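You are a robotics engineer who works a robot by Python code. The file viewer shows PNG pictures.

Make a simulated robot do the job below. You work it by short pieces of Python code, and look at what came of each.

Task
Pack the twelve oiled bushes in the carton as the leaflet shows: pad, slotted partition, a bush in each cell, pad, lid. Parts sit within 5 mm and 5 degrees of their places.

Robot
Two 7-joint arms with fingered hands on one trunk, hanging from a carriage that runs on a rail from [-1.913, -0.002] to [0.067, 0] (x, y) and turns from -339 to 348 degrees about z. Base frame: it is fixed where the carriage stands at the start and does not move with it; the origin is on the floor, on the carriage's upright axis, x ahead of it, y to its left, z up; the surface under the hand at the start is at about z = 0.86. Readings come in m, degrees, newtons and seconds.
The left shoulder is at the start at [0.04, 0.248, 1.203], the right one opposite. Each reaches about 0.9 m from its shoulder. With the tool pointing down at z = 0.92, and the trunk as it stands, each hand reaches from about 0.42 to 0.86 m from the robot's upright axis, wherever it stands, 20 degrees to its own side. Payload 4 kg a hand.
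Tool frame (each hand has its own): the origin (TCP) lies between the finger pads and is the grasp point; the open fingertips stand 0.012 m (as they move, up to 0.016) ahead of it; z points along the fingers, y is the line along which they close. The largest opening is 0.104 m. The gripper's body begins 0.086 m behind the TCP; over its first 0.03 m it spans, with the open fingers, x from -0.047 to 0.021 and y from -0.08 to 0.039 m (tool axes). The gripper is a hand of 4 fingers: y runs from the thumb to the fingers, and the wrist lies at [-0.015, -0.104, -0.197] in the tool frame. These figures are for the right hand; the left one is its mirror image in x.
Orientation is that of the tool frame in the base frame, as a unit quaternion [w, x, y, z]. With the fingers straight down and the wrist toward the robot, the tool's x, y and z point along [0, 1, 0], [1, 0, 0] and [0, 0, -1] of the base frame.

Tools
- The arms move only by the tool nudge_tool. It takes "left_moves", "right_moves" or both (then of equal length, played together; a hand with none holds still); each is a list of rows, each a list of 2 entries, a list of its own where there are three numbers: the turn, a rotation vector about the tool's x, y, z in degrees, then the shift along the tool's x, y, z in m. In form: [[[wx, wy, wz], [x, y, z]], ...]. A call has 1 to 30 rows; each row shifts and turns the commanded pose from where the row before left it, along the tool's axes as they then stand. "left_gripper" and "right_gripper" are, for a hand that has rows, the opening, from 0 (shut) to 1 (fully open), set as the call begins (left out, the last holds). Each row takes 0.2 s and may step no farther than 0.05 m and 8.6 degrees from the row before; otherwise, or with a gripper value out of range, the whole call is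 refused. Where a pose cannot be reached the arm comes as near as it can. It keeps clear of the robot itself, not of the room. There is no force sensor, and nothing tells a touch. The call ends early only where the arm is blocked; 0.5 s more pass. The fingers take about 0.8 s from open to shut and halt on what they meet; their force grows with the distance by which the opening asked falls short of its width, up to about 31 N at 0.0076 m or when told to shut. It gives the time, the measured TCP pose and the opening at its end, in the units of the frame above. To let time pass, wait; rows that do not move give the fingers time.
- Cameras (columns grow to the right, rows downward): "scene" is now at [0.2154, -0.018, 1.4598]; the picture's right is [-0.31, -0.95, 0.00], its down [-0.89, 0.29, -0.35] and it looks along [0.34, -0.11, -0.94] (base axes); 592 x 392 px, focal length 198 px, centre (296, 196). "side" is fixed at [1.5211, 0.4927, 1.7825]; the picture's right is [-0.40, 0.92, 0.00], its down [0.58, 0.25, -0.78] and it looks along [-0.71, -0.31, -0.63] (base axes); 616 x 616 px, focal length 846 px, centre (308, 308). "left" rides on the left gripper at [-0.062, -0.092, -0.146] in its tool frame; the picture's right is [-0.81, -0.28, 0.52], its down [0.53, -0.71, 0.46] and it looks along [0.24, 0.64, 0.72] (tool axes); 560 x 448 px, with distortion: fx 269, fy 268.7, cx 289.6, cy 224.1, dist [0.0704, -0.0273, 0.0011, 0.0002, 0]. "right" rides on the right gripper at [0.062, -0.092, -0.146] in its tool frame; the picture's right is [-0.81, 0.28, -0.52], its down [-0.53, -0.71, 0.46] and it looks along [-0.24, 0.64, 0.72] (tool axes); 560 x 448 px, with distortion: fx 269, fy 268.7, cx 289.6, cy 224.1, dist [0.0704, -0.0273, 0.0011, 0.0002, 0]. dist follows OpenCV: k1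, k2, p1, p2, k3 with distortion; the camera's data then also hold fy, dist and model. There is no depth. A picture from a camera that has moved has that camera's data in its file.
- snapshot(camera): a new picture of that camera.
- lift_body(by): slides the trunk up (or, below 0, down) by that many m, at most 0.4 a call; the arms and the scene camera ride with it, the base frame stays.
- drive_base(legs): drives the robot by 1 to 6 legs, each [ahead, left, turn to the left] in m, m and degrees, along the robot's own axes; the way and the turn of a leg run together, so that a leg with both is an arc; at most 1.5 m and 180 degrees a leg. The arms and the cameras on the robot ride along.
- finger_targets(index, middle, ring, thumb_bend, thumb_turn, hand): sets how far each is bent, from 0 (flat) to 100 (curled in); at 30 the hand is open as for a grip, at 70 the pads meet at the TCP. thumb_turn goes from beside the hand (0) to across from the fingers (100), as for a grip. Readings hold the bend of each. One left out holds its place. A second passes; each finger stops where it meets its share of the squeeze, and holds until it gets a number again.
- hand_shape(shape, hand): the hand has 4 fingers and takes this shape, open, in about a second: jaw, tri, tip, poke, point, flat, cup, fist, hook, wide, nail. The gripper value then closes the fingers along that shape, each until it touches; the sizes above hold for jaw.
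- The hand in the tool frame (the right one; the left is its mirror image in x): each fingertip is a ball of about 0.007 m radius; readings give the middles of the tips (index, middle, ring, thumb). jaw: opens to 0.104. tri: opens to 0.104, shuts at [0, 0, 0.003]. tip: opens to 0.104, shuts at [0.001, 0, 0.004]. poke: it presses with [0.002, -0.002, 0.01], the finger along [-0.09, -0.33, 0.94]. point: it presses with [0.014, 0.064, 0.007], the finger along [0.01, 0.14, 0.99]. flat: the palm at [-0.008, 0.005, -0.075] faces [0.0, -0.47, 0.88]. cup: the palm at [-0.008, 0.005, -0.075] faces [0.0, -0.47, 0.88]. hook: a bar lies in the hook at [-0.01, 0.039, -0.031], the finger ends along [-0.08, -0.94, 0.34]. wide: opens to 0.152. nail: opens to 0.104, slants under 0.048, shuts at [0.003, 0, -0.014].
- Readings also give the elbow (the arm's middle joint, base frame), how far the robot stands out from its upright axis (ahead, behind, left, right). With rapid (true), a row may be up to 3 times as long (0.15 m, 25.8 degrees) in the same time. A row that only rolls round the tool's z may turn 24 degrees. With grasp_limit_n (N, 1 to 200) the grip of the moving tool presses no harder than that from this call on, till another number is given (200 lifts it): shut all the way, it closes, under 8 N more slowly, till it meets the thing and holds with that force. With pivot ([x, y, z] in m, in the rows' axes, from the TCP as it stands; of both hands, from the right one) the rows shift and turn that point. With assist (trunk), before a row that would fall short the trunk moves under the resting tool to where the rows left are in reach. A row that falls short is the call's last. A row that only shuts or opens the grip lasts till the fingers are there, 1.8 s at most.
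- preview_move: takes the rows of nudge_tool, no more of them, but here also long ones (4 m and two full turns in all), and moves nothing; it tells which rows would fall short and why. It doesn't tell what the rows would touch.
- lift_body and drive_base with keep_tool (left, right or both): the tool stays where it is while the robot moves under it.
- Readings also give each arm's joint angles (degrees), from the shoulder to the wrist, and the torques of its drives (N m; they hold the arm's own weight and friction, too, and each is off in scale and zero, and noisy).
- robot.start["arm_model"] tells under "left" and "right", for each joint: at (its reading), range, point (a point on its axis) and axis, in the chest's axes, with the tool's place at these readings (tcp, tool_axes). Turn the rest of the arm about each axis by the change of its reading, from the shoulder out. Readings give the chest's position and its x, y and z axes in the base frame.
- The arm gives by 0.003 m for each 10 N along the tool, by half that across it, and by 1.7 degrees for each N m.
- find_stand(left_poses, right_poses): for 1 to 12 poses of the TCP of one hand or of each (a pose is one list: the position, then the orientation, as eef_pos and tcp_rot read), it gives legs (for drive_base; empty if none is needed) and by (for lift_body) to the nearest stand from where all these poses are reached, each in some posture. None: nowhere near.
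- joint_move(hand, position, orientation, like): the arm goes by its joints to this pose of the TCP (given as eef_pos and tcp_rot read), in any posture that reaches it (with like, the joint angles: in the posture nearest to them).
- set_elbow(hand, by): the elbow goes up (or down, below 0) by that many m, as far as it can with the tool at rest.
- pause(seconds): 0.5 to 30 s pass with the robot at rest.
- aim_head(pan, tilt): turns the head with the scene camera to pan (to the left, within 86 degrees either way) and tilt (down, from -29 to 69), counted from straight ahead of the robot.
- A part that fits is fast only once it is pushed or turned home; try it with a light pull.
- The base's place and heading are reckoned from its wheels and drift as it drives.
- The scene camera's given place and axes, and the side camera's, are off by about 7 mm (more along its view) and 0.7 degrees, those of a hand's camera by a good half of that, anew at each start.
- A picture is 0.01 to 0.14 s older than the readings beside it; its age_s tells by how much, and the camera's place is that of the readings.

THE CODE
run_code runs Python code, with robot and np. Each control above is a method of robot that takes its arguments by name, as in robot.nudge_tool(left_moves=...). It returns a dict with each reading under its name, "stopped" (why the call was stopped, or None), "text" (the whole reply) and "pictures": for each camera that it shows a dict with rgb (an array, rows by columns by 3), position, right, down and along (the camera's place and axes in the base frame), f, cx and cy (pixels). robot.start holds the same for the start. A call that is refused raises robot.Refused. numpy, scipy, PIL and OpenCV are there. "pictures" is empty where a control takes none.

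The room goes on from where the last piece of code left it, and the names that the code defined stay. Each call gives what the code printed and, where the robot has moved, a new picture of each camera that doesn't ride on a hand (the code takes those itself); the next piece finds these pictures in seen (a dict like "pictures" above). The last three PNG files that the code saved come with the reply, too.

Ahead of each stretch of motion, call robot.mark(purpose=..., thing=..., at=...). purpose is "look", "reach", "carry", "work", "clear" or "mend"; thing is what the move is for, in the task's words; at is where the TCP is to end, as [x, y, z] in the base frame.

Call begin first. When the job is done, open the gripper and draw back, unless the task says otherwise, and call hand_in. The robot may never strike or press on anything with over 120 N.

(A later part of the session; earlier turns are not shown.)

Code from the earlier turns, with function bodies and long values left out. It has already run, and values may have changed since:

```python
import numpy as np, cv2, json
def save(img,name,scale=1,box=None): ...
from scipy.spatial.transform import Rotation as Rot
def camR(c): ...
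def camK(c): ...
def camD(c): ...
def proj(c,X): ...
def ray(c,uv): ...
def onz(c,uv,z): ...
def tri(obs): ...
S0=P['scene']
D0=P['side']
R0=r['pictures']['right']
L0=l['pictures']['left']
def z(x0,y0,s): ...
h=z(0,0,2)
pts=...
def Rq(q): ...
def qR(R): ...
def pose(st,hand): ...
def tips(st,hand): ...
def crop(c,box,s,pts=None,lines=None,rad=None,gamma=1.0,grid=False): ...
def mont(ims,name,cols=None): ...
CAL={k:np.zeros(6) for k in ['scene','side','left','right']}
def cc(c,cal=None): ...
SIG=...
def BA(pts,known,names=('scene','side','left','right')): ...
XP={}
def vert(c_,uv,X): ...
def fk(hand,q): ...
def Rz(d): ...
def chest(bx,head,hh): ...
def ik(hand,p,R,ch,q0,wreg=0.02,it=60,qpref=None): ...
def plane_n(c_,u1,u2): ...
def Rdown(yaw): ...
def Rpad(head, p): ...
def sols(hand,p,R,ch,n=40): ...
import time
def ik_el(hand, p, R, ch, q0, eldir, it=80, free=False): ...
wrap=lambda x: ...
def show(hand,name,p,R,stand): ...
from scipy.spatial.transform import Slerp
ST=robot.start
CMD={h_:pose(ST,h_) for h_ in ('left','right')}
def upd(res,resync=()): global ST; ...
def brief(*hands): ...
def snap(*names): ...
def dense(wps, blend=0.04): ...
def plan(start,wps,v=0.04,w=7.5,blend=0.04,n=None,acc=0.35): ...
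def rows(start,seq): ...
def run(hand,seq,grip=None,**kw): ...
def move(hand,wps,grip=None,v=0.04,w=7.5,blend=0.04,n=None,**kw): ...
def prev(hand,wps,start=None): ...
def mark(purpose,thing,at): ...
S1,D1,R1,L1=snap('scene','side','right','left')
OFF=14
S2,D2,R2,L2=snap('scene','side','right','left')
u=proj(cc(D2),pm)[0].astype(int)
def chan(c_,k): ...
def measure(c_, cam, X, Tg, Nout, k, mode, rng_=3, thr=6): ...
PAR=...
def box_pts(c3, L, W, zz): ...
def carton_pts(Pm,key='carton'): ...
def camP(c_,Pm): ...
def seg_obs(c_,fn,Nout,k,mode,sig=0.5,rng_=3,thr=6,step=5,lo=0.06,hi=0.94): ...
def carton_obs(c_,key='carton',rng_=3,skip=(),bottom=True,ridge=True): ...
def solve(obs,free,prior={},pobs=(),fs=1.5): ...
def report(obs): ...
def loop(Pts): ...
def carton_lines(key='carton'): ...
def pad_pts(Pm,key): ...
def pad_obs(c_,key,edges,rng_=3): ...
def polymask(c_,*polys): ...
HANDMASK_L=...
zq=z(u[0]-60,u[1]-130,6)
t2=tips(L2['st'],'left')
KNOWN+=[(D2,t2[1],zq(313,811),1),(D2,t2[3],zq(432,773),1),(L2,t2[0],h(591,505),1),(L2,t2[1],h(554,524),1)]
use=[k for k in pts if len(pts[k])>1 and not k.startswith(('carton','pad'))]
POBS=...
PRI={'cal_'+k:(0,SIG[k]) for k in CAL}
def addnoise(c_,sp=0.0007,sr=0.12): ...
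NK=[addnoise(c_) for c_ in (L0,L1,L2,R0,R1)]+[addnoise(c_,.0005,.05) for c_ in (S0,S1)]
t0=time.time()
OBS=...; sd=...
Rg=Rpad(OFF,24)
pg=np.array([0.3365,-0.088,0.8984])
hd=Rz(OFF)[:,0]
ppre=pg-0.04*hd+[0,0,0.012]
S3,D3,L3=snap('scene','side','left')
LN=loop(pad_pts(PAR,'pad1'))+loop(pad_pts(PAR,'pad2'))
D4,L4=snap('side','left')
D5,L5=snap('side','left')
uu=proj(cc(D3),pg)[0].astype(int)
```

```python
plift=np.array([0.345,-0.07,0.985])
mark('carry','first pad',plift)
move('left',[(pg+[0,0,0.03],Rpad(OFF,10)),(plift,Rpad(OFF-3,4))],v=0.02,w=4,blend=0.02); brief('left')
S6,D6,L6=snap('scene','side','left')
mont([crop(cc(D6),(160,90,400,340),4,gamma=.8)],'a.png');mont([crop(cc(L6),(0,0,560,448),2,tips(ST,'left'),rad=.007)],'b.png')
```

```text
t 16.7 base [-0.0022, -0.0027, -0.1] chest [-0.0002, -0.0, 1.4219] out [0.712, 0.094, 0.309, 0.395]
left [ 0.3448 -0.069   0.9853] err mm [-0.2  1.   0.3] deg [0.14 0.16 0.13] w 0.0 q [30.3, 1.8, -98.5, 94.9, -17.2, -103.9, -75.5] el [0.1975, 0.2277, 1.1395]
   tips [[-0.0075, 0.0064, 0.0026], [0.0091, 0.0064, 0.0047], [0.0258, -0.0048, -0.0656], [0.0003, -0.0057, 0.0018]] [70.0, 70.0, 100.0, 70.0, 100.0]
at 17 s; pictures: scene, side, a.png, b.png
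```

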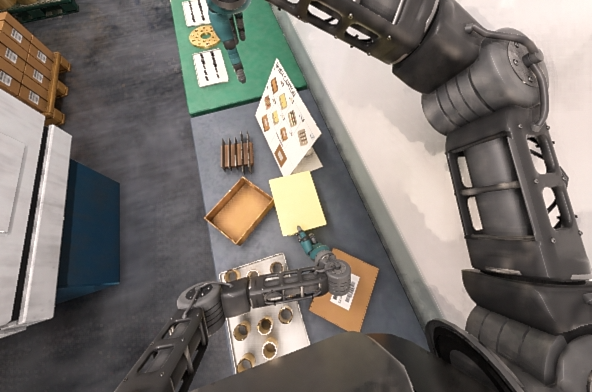

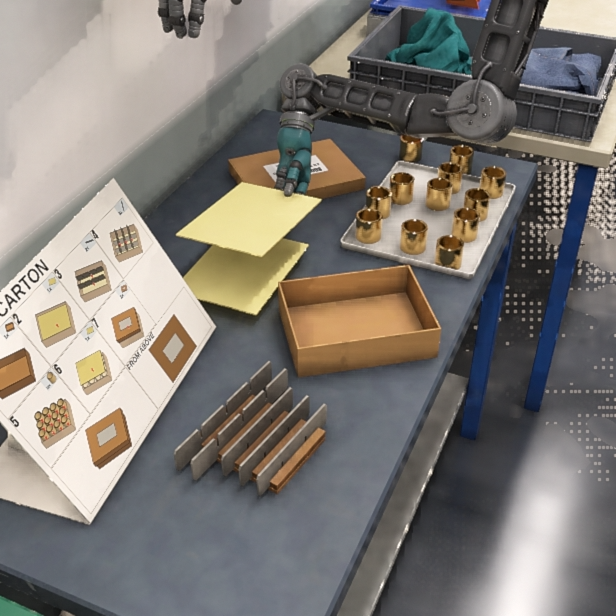

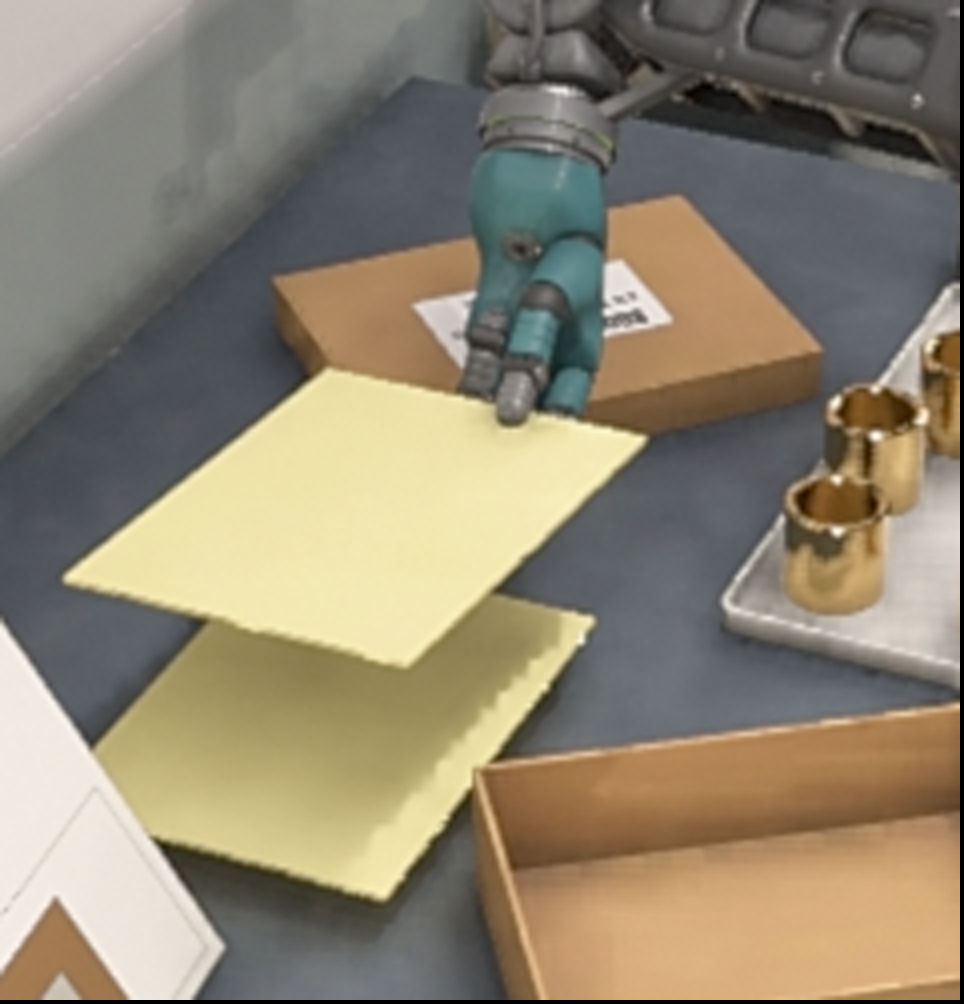

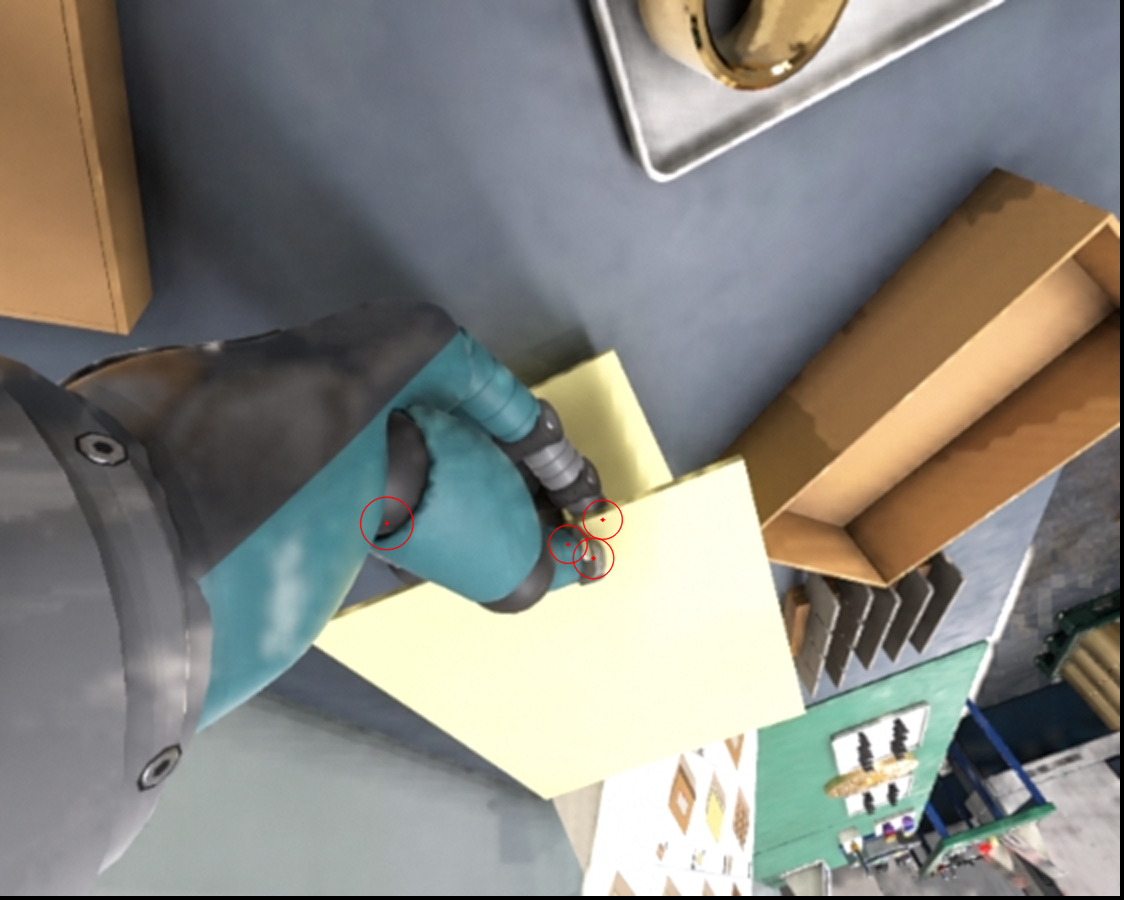

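```python
def Rv(v):
    return cv2.Rodrigues(np.asarray(v,float))[0]
def Rz(d):
    c_,s_=np.cos(np.radians(d)),np.sin(np.radians(d)); return np.array([[c_,-s_,0],[s_,c_,0],[0,0,1.]])
def camR(c):
    if '_R' not in c:
        R=np.array([c['right'],c['down'],c['along']],float); U,_,Vt=np.linalg.svd(R); c['_R']=U@Vt
    return c['_R']
def cc(c,cal=None):
    d=(cal or CAL)[c['name']]; R=camR(c); R2=Rv(d[3:])@R
    o=dict(c); o['position']=np.array(c['position'])+d[:3]@R; o['right'],o['down'],o['along']=R2; o['_R']=R2
    return o
def camP(c_,Pm=None):
    Pm=Pm or PAR
    o=cc(c_,{c_['name']:Pm['cal_'+c_['name']]})
    for k in ('d_%d'%id(c_),c_.get('grp')):
        d=Pm.get(k) if k else None
        if d is not None:
            Q=Rv(d[3:]); Rr=o['_R']@Q.T
            piv=o['position'] if k[0]=='d' else np.array([0.5,0.13,0.9])
            o['position']=piv+Q@(o['position']-piv)+d[:3]; o['right'],o['down'],o['along']=Rr; o['_R']=Rr
    return o
class Track(dict):
    def __init__(s,d): super().__init__(d); s.used=set()
    def __getitem__(s,k): s.used.add(k); return dict.__getitem__(s,k)
    def get(s,k,d=None): s.used.add(k); return dict.get(s,k,d)
def solve(obs,free,prior={},pobs=(),fs=1.5,it=8):
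    keys=list(dict.fromkeys(free)); sz=[len(PAR[k]) for k in keys]; off=dict(zip(keys,np.r_[0,np.cumsum(sz)])); N=sum(sz)
    blocks=[(lambda Pm,o_=o_:((proj(camP(o_['c'],Pm),o_['f'](Pm))-o_['uv'])*o_['n']).sum(1)/o_['sig']) for o_ in obs]
    blocks+=[(lambda Pm,c_=c_,fn=fn,uv=uv,s=s:(proj(camP(c_,Pm),fn(Pm) if callable(fn) else fn)[0]-uv)/s) for c_,fn,uv,s in pobs]
    rob=len(blocks)
    blocks+=[(lambda Pm,k=k:(Pm[k]-prior[k][0])/prior[k][1]) for k in keys if k in prior]
    blocks+=[f for k,f in prior.items() if callable(f)]
    deps=[]
    for b_ in blocks:
        T_=Track(PAR); b_(T_); deps.append([k for k in keys if k in T_.used])
    for _ in range(it):
        Hh=np.eye(N)*1e-3; g=np.zeros(N)
        for bi,(b_,dp) in enumerate(zip(blocks,deps)):
            if not dp: continue
            r0=b_(PAR); w=1/(1+(r0/fs)**2) if (bi<rob and _>1) else (1/np.sqrt(1+(r0/fs)**2) if bi<rob else np.ones(len(r0))); cols=[];idx=[]
            for k in dp:
                v=PAR[k]
                for i in range(len(v)):
                    v2=v.astype(float).copy(); v2[i]+=1e-6; PAR[k]=v2; cols.append((b_(PAR)-r0)/1e-6); idx.append(off[k]+i)
                PAR[k]=v
            J=np.array(cols); Hh[np.ix_(idx,idx)]+=(J*w)@J.T; g[idx]+=J@(w*r0)
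        dx=-np.linalg.solve(Hh,g)
        for k in keys: PAR[k]=PAR[k]+dx[off[k]:off[k]+len(PAR[k])]
        if _>2 and dx@Hh@dx<0.02: break
    for k in CAL: CAL[k]=PAR['cal_'+k]
    sd=np.sqrt(np.diag(np.linalg.inv(Hh)))
    return {k:sd[off[k]:off[k]+len(PAR[k])] for k in keys}
for n_ in 'S3 D3 L3 D4 L4 D5 L5 S6 D6 L6'.split(): globals()[n_]['id']=n_
for c_ in (L3,L4,L6): polymask(c_,HANDMASK_L)
polymask(L6,HANDMASK_L,[(150,300),(375,220),(405,360),(270,405)])
polymask(L3,HANDMASK_L);polymask(L4,HANDMASK_L)
NK+=[addnoise(c_) for c_ in (L3,L4,L6)]
pts['tray1']+=[]
t0=time.time()
OBS0=[o_ for o_ in OBS if not(o_['c'] is L0 and o_['tag'] in('carton top0','carton top3','carton ridge0','carton ridge3'))]
for rg in (5,2):
    O2=carton_obs(L6,rng_=rg)+carton_obs(L3,rng_=rg)+carton_obs(L4,rng_=rg)+pad_obs(L3,'pad1',[0,1,2],rg)+pad_obs(L4,'pad1',[0,1,2],rg)+pad_obs(L3,'pad2',[3],rg)+pad_obs(L4,'pad2',[3],rg)+pad_obs(D6,'pad2',[3],rg)
    sd=solve(OBS0+O2,['cal_'+k for k in CAL]+['carton','cdim','zt','pad1','pad2','pdim']+NK+['X_'+k for k in use],PRI,POBS)
print(time.time()-t0)
for k in ['carton','cdim','zt','pad1','pad2','pdim']: print(k,PAR[k],sd[k])
for k in CAL: print(k,CAL[k][:3]*1000,np.degrees(CAL[k][3:]),sd['cal_'+k][:3]*1000)
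for k in NK: print(PAR[k][:3]*1000,np.degrees(PAR[k][3:]))
report(O2)
# pad in hand
def hp_pts(Pm,key='hp'):
    L,W=Pm['pdim']; d=Pm[key]; return np.array([[L/2,W/2,0],[-L/2,W/2,0],[-L/2,-W/2,0],[L/2,-W/2,0]])@Rv(d[3:]).T+d[:3]
zz=z(160,90,4); PAR['hp']=np.array([0.44,-0.09,0.98,0,0,0.])
po=[(D6,lambda Pm:hp_pts(Pm)[0],zz(408,666),.5),(D6,lambda Pm:hp_pts(Pm)[1],zz(648,436),.5),(D6,lambda Pm:hp_pts(Pm)[2],zz(328,369),.5),(D6,lambda Pm:hp_pts(Pm)[3],zz(63,578),.5),
(L6,lambda Pm:hp_pts(Pm)[0],h(805,713),.7),(L6,lambda Pm:hp_pts(Pm)[1],h(743,458),.7),(L6,lambda Pm:hp_pts(Pm)[3],h(546,799),.7),(L6,lambda Pm:hp_pts(Pm)[2],h(313,644),1.5)]
sd=solve([],['hp','pdim'],{'pdim':(np.array([.222,PAR['pdim'][1]]),np.array([.01,.0005]))},po)
print(PAR['hp'][:3],np.degrees(PAR['hp'][3:]),PAR['pdim'],sd)
for c_,fn,uv,s in po: print(proj(camP(c_),fn(PAR))[0]-uv)
```

```text
7.587964057922363
carton [  0.5123   0.1305 -54.3271] [0.0006 0.0004 0.1123]
cdim [0.2316 0.1745 0.0606 0.0035] [0.0004 0.0003 0.0003 0.0002]
zt [0.8625] [0.0006]
pad1 [ 0.4358 -0.1091 -0.0613  0.8945] [0.0101 0.0006 0.1354 0.0007]
pad2 [ 0.4582 -0.108   0.0702  0.8924] [0.01   0.001  0.2037 0.0006]
pdim [0.223  0.1652] [0.02   0.0006]
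scene [  4.2892   2.1872 -17.1077] [-0.2674  0.2601  0.0315] [1.9807 1.9548 1.2228]
side [ 7.2763 -2.2912 -9.5348] [0.231  0.6881 0.1244] [2.5974 2.4034 2.3213]
left [ 1.8012  2.6147 -8.4689] [-0.1946  0.1903  0.168 ] [0.6841 0.5406 0.7951]
right [ 2.4623 -3.4082 -5.4208] [0.0902 0.0109 0.3569] [1.2787 1.195  1.1957]
[ 0.0675  0.1592 -0.0357] [-0.0011  0.0358 -0.018 ]
[-0.1738  0.0494  0.143 ] [0.0047 0.0063 0.0345]
[ 0.2048 -0.1762  0.4599] [0.0071 0.0104 0.096 ]
[0.3332 0.009  0.2535] [-0.0049 -0.0813 -0.0631]
[-0.2726 -0.0008 -0.1282] [-0.0126  0.093   0.0787]
[ 0.0668 -0.0029  0.1308] [ 0.0024 -0.0194  0.    ]
[-0.0908 -0.0124 -0.1143] [-0.0017  0.0177  0.0006]
[-0.2772  0.1    -0.1897] [-0.0269  0.0703 -0.0351]
[0.0405 0.2327 0.1081] [ 0.0743 -0.0135 -0.0169]
[0.5657 0.3183 0.2211] [-0.0127  0.0769 -0.0051]
L6 carton top0 30 med -0.11 mad 0.13
L6 carton ridge0 31 med -0.18 mad 0.12
L6 carton bot2 35 med -0.25 mad 0.07
L6 carton ridge2 36 med -0.17 mad 0.14
L6 carton top3 11 med -0.05 mad 0.15
L6 carton ridge3 12 med 0.09 mad 0.07
L3 carton bot2 29 med 0.01 mad 0.07
L3 carton ridge2 17 med 0.10 mad 0.05
L3 carton top3 10 med 0.10 mad 0.05
L3 carton ridge3 11 med -0.02 mad 0.04
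L4 carton bot2 28 med -0.15 mad 0.08
L4 carton ridge2 16 med 0.06 mad 0.02
L4 carton top3 11 med 0.14 mad 0.12
L4 carton ridge3 12 med -0.03 mad 0.10
L3 pad10 32 med 0.25 mad 0.05
L3 pad11 13 med -0.37 mad 0.40
L3 pad12 31 med 0.11 mad 0.02
L4 pad10 37 med 0.16 mad 0.03
L4 pad11 7 med 0.26 mad 0.06
L4 pad12 37 med -0.06 mad 0.11
L3 pad23 18 med -0.08 mad 0.04
L4 pad23 19 med -0.09 mad 0.06
D6 pad23 12 med -0.49 mad 0.12
[ 0.4431 -0.0945  0.9939] [ 2.2196 -4.6227 -2.0766] [0.2215 0.1647] {'hp': array([0.0005, 0.0003, 0.0003, 0.0045, 0.0032, 0.0026]), 'pdim': array([0.0011, 0.0004])}
[-0.1078 -0.2719]
[-0.2117  0.2043]
[-0.4373 -0.3136]
[-0.8768 -0.0275]
[ 0.825  -0.9596]
[ 0.4021 -0.0764]
[-0.0551 -0.1203]
[-8.758  -4.2561]
at 17 s; pictures: none, as the robot has not moved
```

```python
def Ry(d): return Rv([0,np.radians(d),0])
def Rx(d): return Rv([np.radians(d),0,0])
def inhand(hand,po,Ro):
    p,R=CMD[hand]; return R.T@(po-p),R.T@Ro
def tool_for(g,po,Ro):
    R=Ro@g[1].T; return po-R@g[0],R
def cW(v,key='carton'): # carton frame -> world (z absolute)
    c3=PAR[key]; return Rz(c3[2])@np.array(v,float)+[c3[0],c3[1],0]
def cL(X,key='carton'):
    c3=PAR[key]; return (np.array(X)-[c3[0],c3[1],0])@Rz(c3[2])
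G=inhand('left',PAR['hp'][:3],Rv(PAR['hp'][3:]))
def pad_target(gap,zfar,th):
    Ro=Rz(PAR['carton'][2])@Ry(th); Lin=PAR['cdim'][0]-2*0.0033
    far=cW([Lin/2-gap,0,zfar]); return far-Ro[:,0]*PAR['pdim'][0]/2,Ro
hov=tool_for(G,*pad_target(0.005,0.94,23.5)); fin=tool_for(G,*pad_target(0.001,0.869,23.5))
print(hov[0],fin[0],fin[1])
via=(np.array([0.385,0.06,1.03]),Slerp([0,1],Rot.from_matrix([CMD['left'][1],hov[1]]))(0.42).as_matrix())
print(prev('left',[via,hov,fin,(fin[0]+cW([-0.05,0,0])-cW([0,0,0]),fin[1])]))
seq=plan(CMD['left'],[via,hov],v=0.03,w=5,blend=0.15)
for p_,R_ in seq[::2]:
    Xc=np.array([[1,1,0],[-1,1,0],[-1,-1,0],[1,-1,0]])*np.r_[PAR['pdim']/2,0]@(R_@G[1]).T+p_+R_@G[0]; print(Xc[0],Xc[3])
```

```text
[0.4791 0.2123 1.0221] [0.4814 0.2091 0.9511] [[-0.6646 -0.3537  0.6582]
 [-0.7438  0.3972 -0.5376]
 [-0.0713 -0.8468 -0.527 ]]
every row is in reach
left fingertips at the last pose, as now bent (base frame): [[0.457, 0.257, 0.945], [0.446, 0.244, 0.943], [0.393, 0.265, 0.988], [0.455, 0.247, 0.955]]
[ 0.5584 -0.0148  1.0063] [ 0.5506 -0.1792  0.9993]
[ 0.5743 -0.0019  1.0073] [ 0.5497 -0.1645  0.9973]
[0.5949 0.0153 1.0034] [ 0.546  -0.1415  0.991 ]
[0.6121 0.0316 0.9942] [ 0.5398 -0.1159  0.9813]
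[0.6255 0.048  0.9807] [ 0.5315 -0.0868  0.9695]
[0.6351 0.0657 0.964 ] [ 0.5216 -0.0535  0.9565]
[0.6407 0.0838 0.9465] [ 0.5119 -0.0189  0.9442]
[0.6419 0.0912 0.94  ] [ 0.5081 -0.0049  0.94  ]
at 17 s; pictures: scene, side
```

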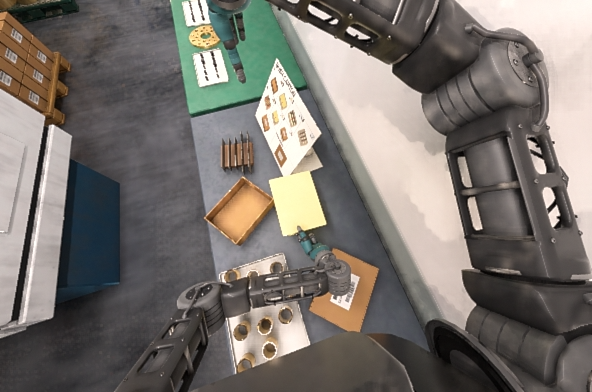

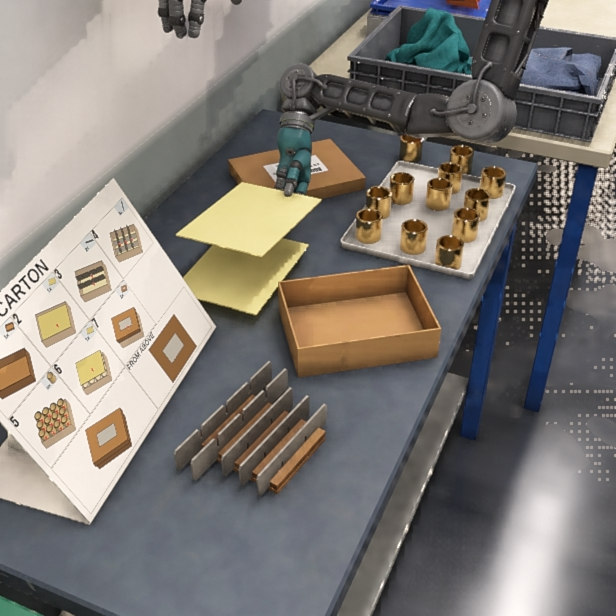

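```python
hov=tool_for(G,*pad_target(0.005,0.947,23.5)); via=(via[0]+[0,0,0.008],via[1])
mark('carry','first pad',fin[0])
move('left',[via,hov],v=0.03,w=5,blend=0.15); brief('left')
S7,D7,L7,R7=snap('scene','side','left','right')
def held(hand,g):
    p,R=CMD[hand]; return np.r_[p+R@g[0],Rot.from_matrix(R@g[1]).as_rotvec()]
PAR['hp']=held('left',G); LN=carton_lines()+loop(hp_pts(PAR))
mont([crop(camP(D7),(260,170,460,390),5,lines=LN,gamma=.8)],'a.png');mont([crop(camP(L7),(0,0,560,448),2,lines=LN)],'b.png');mont([crop(camP(R7),(0,280,200,448),5,lines=LN)],'c.png')
```

```text
t 20.1 base [-0.0022, -0.0027, -0.1] chest [-0.0002, -0.0001, 1.4219] out [0.711, 0.094, 0.602, 0.395]
left [0.4788 0.2141 1.0287] err mm [-0.3  1.8 -0.4] deg [-0.01 -0.15  0.36] w 0.0 q [62.8, 65.9, -94.5, 119.9, 52.1, -52.3, -157.4] el [0.1794, 0.5335, 1.3465]
   tips [[-0.0085, 0.0052, 0.0032], [0.0087, 0.005, 0.0046], [0.0247, -0.0039, -0.0657], [0.0003, -0.0057, 0.0018]] [71.0, 70.0, 100.0, 71.0, 100.0]
at 20 s; pictures: scene, side, a.png, b.png, c.png
```

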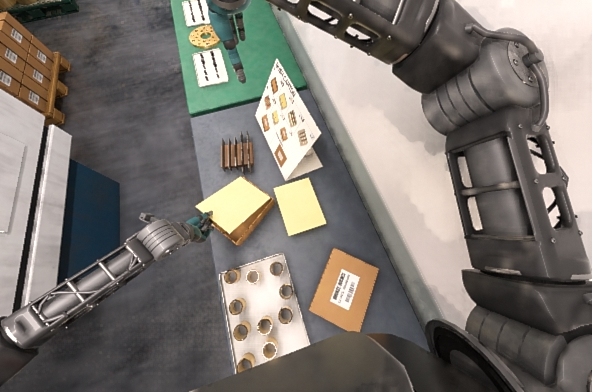

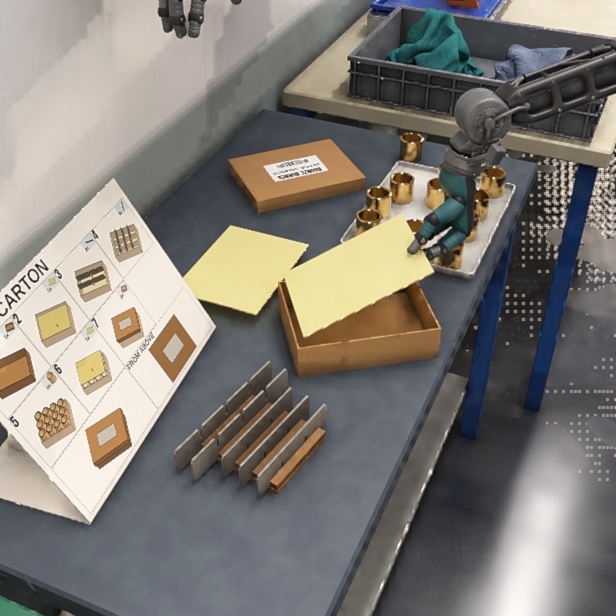

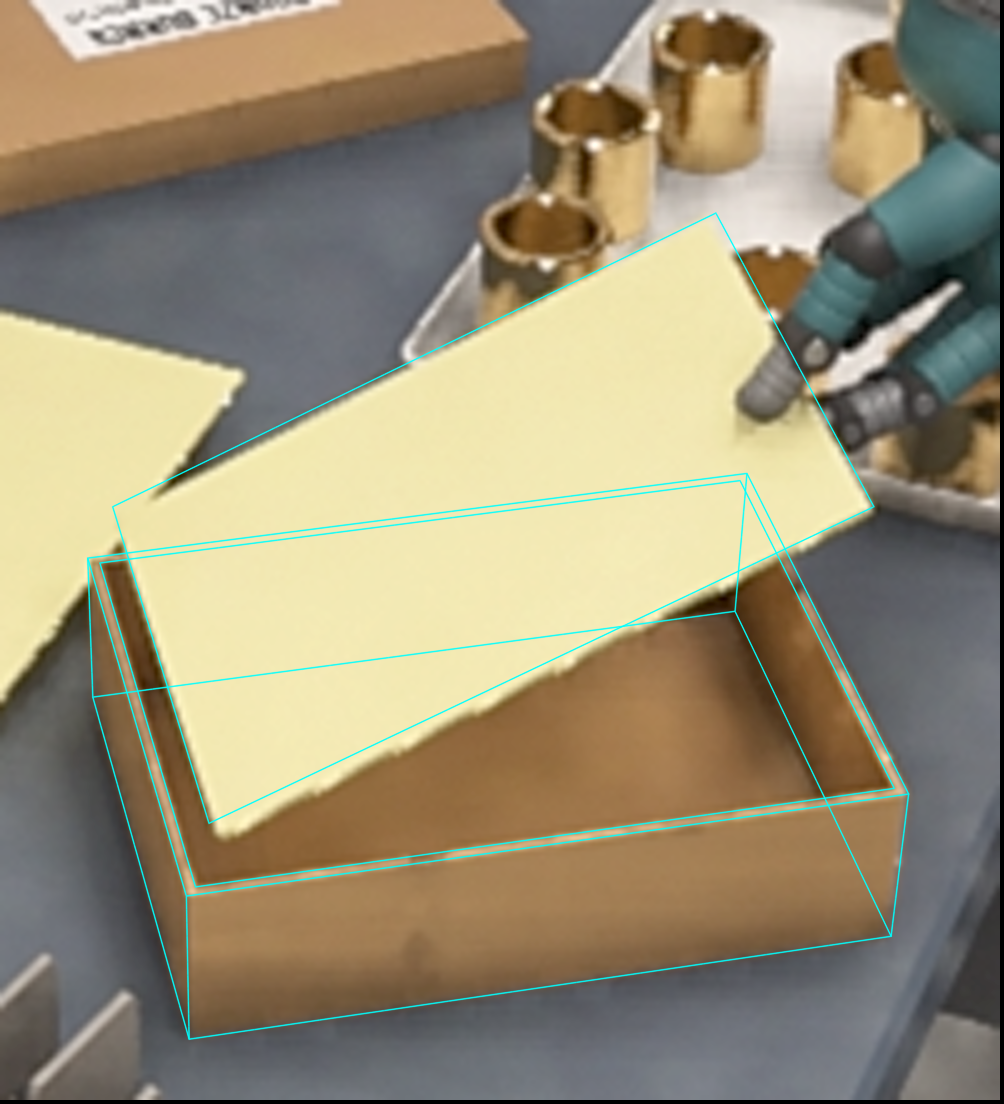

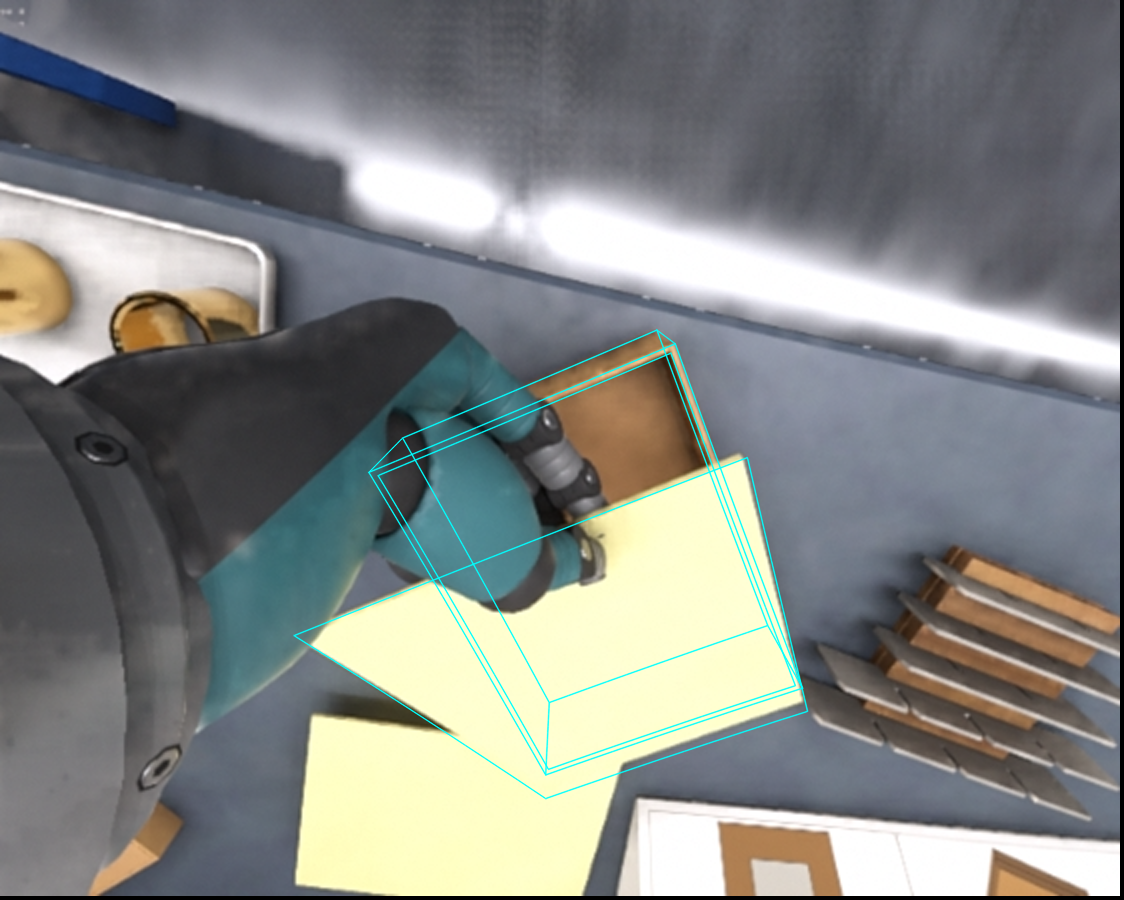

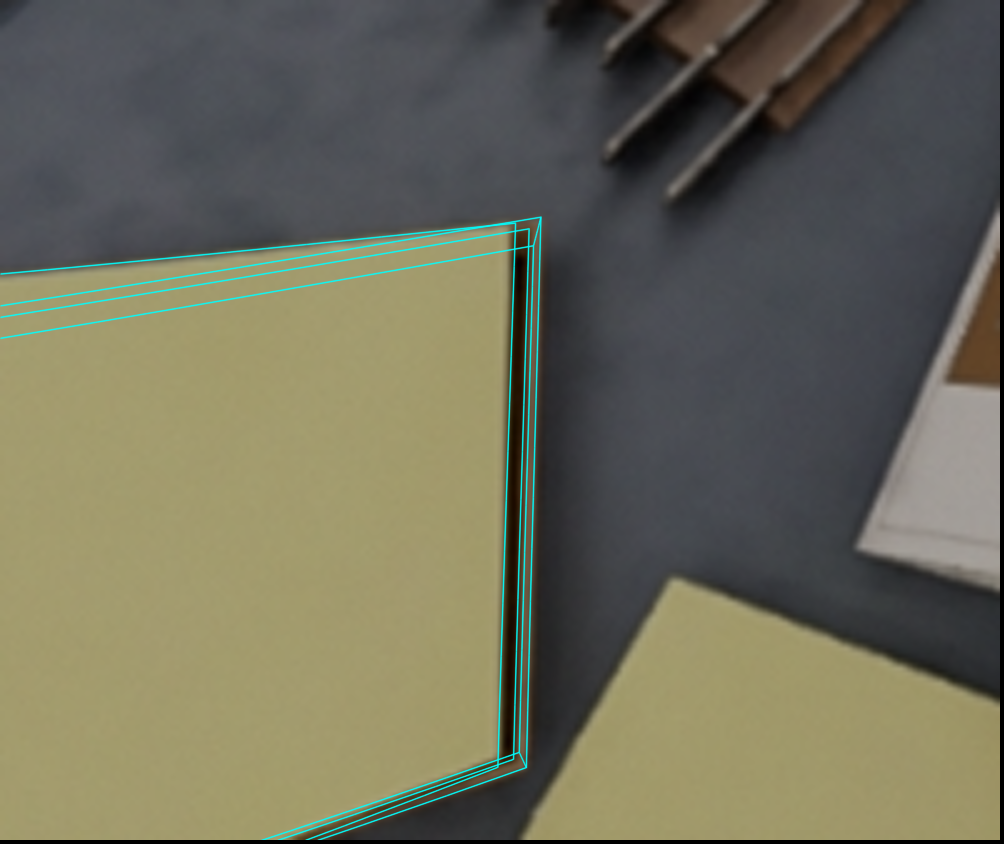

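```python
def chan(c_,k):
    key='ch_'+k
    if key not in c_:
        im=c_['rgb'].astype(float)
        c_[key]={'rb':lambda:im[...,0]-im[...,2],'g':lambda:im.mean(2),'r':lambda:im[...,0],'b':lambda:im[...,2],'gr':lambda:im[...,1]}[k]()
    return c_[key]
def poly_obs(c_,fn,edges,k,mode,rng_=3,thr=12,sig=.6,tag=''):
    out=[];Pp=fn(PAR); ctr=Pp.mean(0)
    for i in edges:
        j=(i+1)%len(Pp); o_=seg_obs(c_,lambda Pm,i=i,j=j:fn(Pm)[[i,j]],(Pp[i]+Pp[j])/2-ctr,k,mode,sig=sig,rng_=rng_,thr=thr)
        for x in o_: x['tag']=tag+str(i)
        out+=o_
    return out
for n_ in 'S7 D7 L7 R7'.split(): globals()[n_]['id']=n_
polymask(L7,HANDMASK_L); k7=[addnoise(L7),addnoise(R7)]
for rg in (5,3,2):
    O=sum([poly_obs(c_,hp_pts,[0,1,2,3],'gr',1,rg,tag='hp') for c_ in (S7,D7,L7,R7)],[])
    Oc=[o_ for o_ in carton_obs(L7,rng_=3) if o_['tag'] in('carton bot1',)]+[o_ for o_ in carton_obs(R7,rng_=2) if o_['tag'] in('carton top3','carton ridge3')]
    Oc+=seg_obs(L7,lambda Pm:carton_pts(Pm)[2][[1,0]],None,'g',2,rng_=3,lo=.03,hi=.3)+seg_obs(L7,lambda Pm:carton_pts(Pm)[2][[1,2]],None,'g',2,rng_=3,lo=.03,hi=.4)
    PRI['pdim']=(np.array([.2215,.1648]),np.array([.001,.0005]))
    sd=solve(O+Oc,['hp','pdim']+k7,PRI)
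report(O+Oc); print(PAR['pdim'],[PAR[k] for k in k7])
print(cL(hp_pts(PAR))); Rl=Rz(-PAR['carton'][2])@Rv(PAR['hp'][3:]); print(Rot.from_matrix(Rl).as_euler('ZYX',degrees=True),sd['hp'])
```

```text
S7 hp0 10 med -0.15 mad 0.10
S7 hp1 7 med 0.12 mad 0.04
S7 hp2 10 med -0.12 mad 0.11
S7 hp3 7 med -0.14 mad 0.03
D7 hp0 29 med -0.05 mad 0.29
D7 hp1 10 med 0.10 mad 0.08
D7 hp2 26 med -0.17 mad 0.12
D7 hp3 13 med 0.16 mad 0.04
L7 hp0 25 med 0.08 mad 0.11
L7 hp1 12 med -0.01 mad 0.02
L7 hp2 15 med -0.03 mad 0.12
L7 hp3 20 med -0.13 mad 0.14
R7 hp0 23 med 0.28 mad 0.02
R7 hp2 5 med 0.34 mad 0.04
R7 hp3 21 med -0.03 mad 0.08
L7 carton bot1 9 med 0.34 mad 0.07
R7 carton top3 21 med -0.12 mad 0.05
R7 carton ridge3 21 med 0.16 mad 0.03
L7 None 36 med -0.00 mad 0.03
L7 None 25 med -0.15 mad 0.06
[0.2212 0.1645] [array([ 0.0006, -0.0005, -0.0002,  0.0003, -0.0001,  0.0015]), array([-0.0001,  0.0001,  0.0004,  0.0007,  0.0006, -0.0004])]
[[ 0.1054  0.0837  0.9419]
 [-0.0963  0.0818  1.0329]
 [-0.0941 -0.0827  1.0342]
 [ 0.1076 -0.0807  0.9433]]
[ 0.5478 24.2748 -0.516 ] [0.0003 0.0002 0.0003 0.0032 0.0026 0.0024]
at 20 s; pictures: none, as the robot has not moved
```

```python
G=inhand('left',PAR['hp'][:3],Rv(PAR['hp'][3:]))
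w1=tool_for(G,*pad_target(0.0045,0.930,23.5)); w2=tool_for(G,*pad_target(0.004,0.885,23.3)); fin=tool_for(G,*pad_target(0.0012,0.869,23.2))
print(w1[0],fin[0],np.degrees(np.arcsin(-fin[1][2,2])))
mark('carry','first pad',fin[0])
move('left',[w1,w2,fin],v=[0.008,0.014,0.008],blend=0.008); brief('left')
S8,D8,L8,R8=snap('scene','side','left','right')
PAR['hp']=held('left',G); LN=carton_lines()+loop(hp_pts(PAR))
mont([crop(camP(D8),(260,200,500,390),5,lines=LN,gamma=.8)],'a.png');mont([crop(camP(L8),(100,100,460,448),3,lines=LN)],'b.png');mont([crop(camP(R8),(0,280,200,448),5)],'c.png')
```

```text
[0.4798 0.212  1.0141] [0.4814 0.2097 0.9521] 30.6468023282481
t 22.4 base [-0.0022, -0.0027, -0.1] chest [-0.0002, -0.0001, 1.4219] out [0.711, 0.094, 0.587, 0.395]
left [0.4811 0.2097 0.9502] err mm [-0.3  0.  -1.9] deg [-0.03  0.11 -0.09] w 0.0 q [55.7, 60.2, -96.9, 110.0, 44.3, -43.6, -155.9] el [0.1926, 0.5123, 1.3148]
   tips [[-0.0085, 0.0052, 0.0032], [0.0087, 0.005, 0.0046], [0.0247, -0.0039, -0.0657], [0.0003, -0.0057, 0.0018]] [71.0, 70.0, 100.0, 71.0, 100.0]
at 22 s; pictures: scene, side, a.png, b.png, c.png
```

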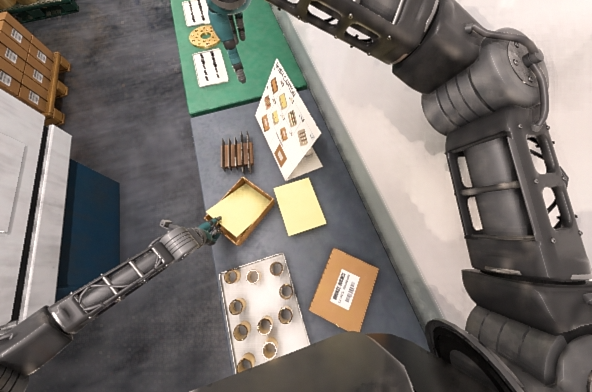

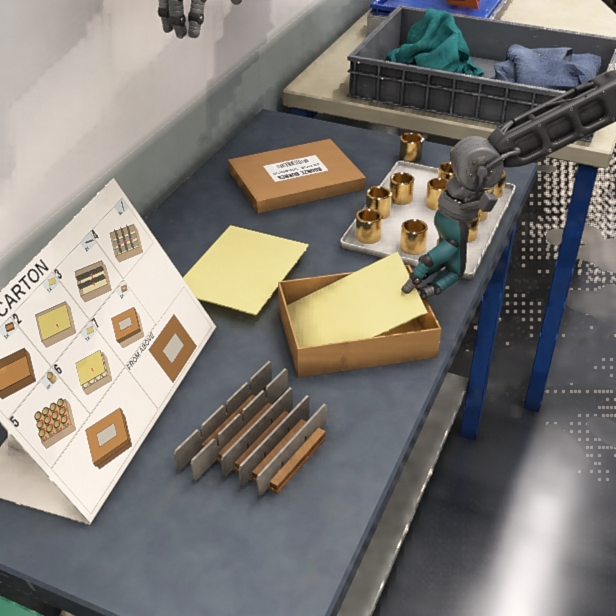

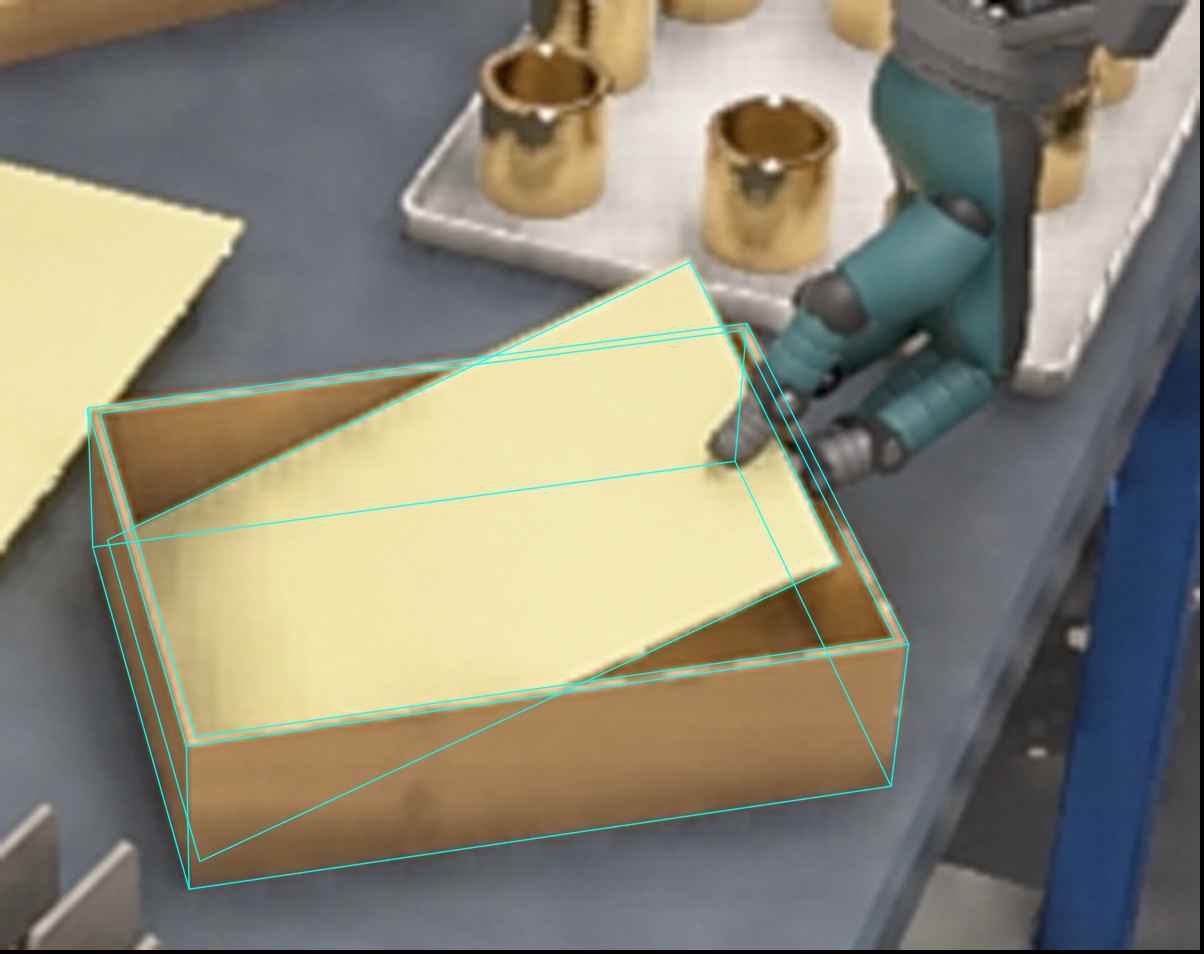

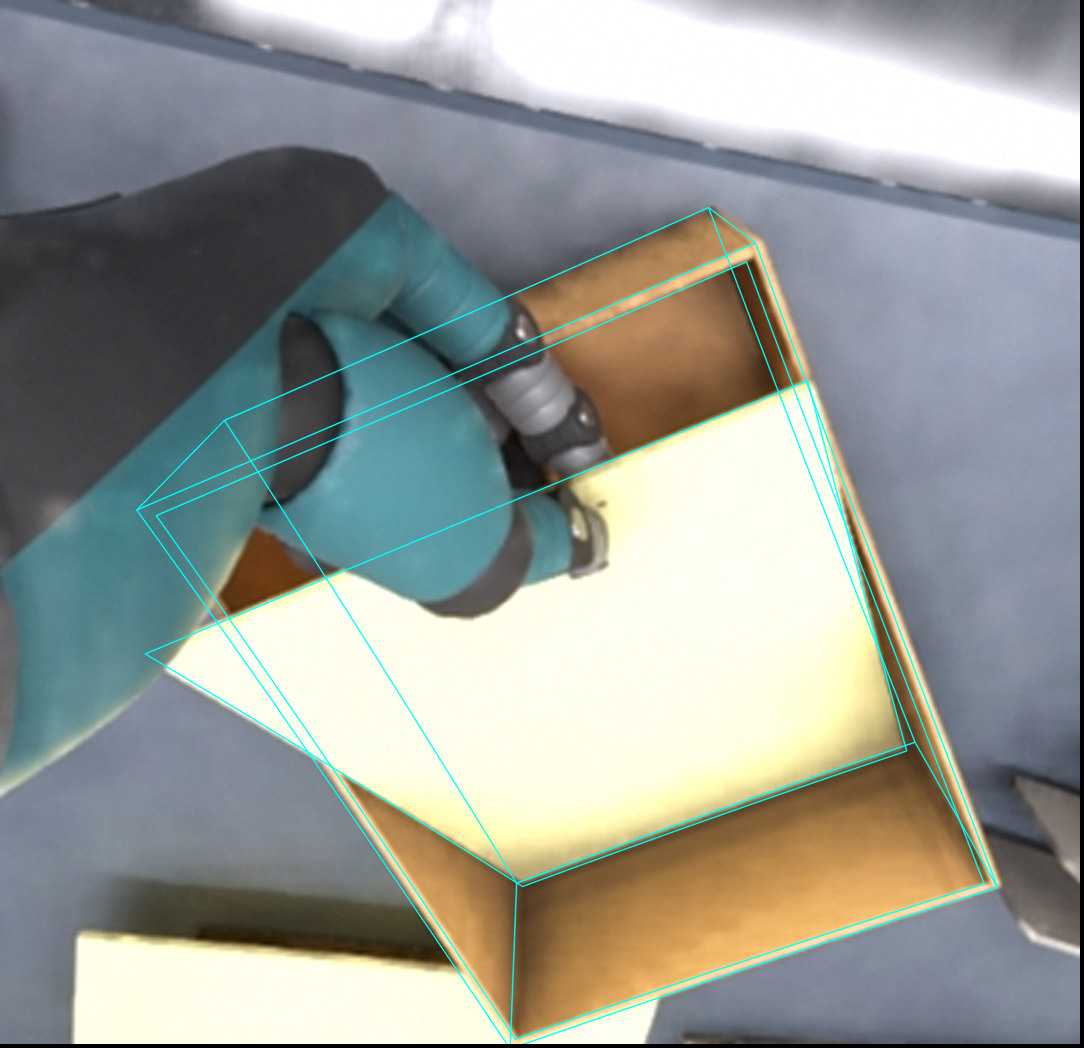

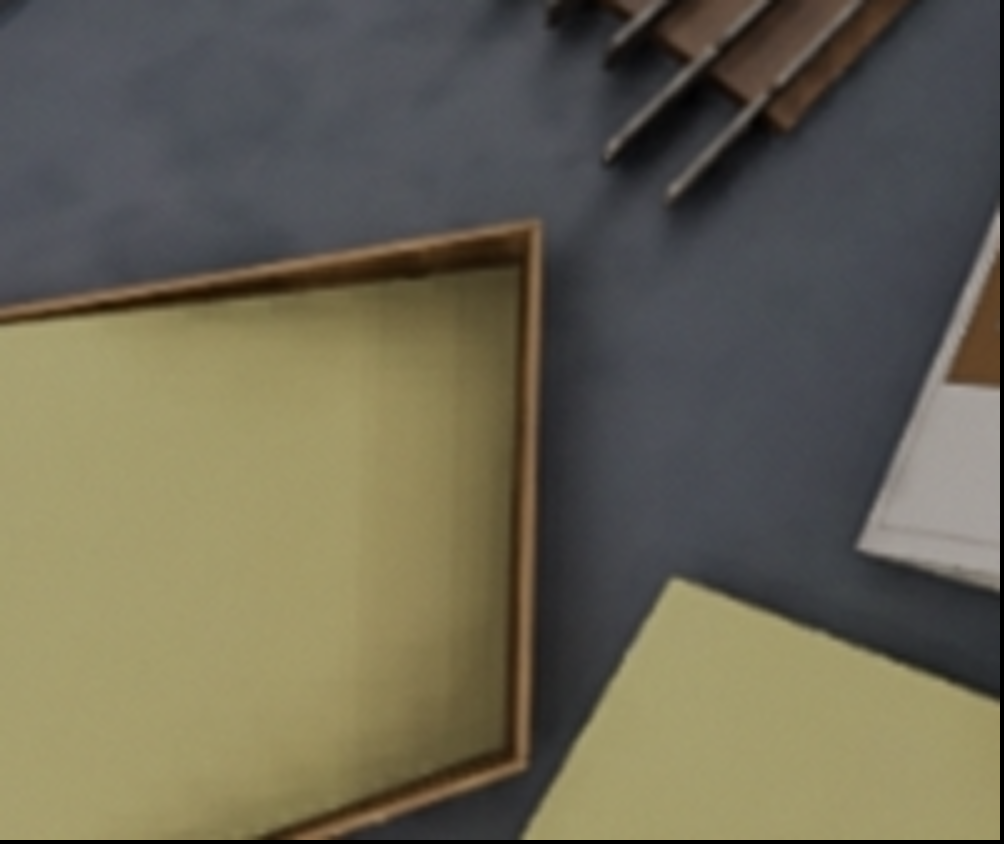

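```python
ex=Rz(PAR['carton'][2])[:,0]; p_,R_=CMD['left']
mark('clear','first pad',p_-0.065*ex+[0,0,0.012])
seq=[(p_,R_)]*2+plan((p_,R_),[(p_-0.035*ex,R_),(p_-0.065*ex+[0,0,0.012],R_)],v=[0.008,0.02],blend=0.01)
run('left',seq,grip=0.07); brief('left')
S9,D9,L9,R9=snap('scene','side','left','right')
LN=carton_lines()
mont([crop(camP(D9),(260,200,500,390),5,lines=LN,gamma=.8)],'a.png');mont([crop(camP(L9),(100,100,460,448),3)],'b.png')
```

```text
t 25.2 base [-0.0022, -0.0027, -0.1] chest [-0.0002, -0.0, 1.4219] out [0.711, 0.094, 0.618, 0.395]
left [0.4432 0.2615 0.9643] err mm [-0.3 -1.   0.2] deg [-0.07  0.05  0.09] w 0.0057 q [54.9, 71.4, -98.0, 116.6, 44.7, -39.6, -159.6] el [0.1455, 0.5455, 1.3411]
   tips [[-0.0092, 0.0105, 0.0039], [0.0081, 0.0105, 0.0038], [0.0247, -0.0063, -0.0553], [0.0001, -0.0104, 0.0033]] [67.0, 67.0, 95.0, 68.0, 100.0]
at 25 s; pictures: scene, side, a.png, b.png
```

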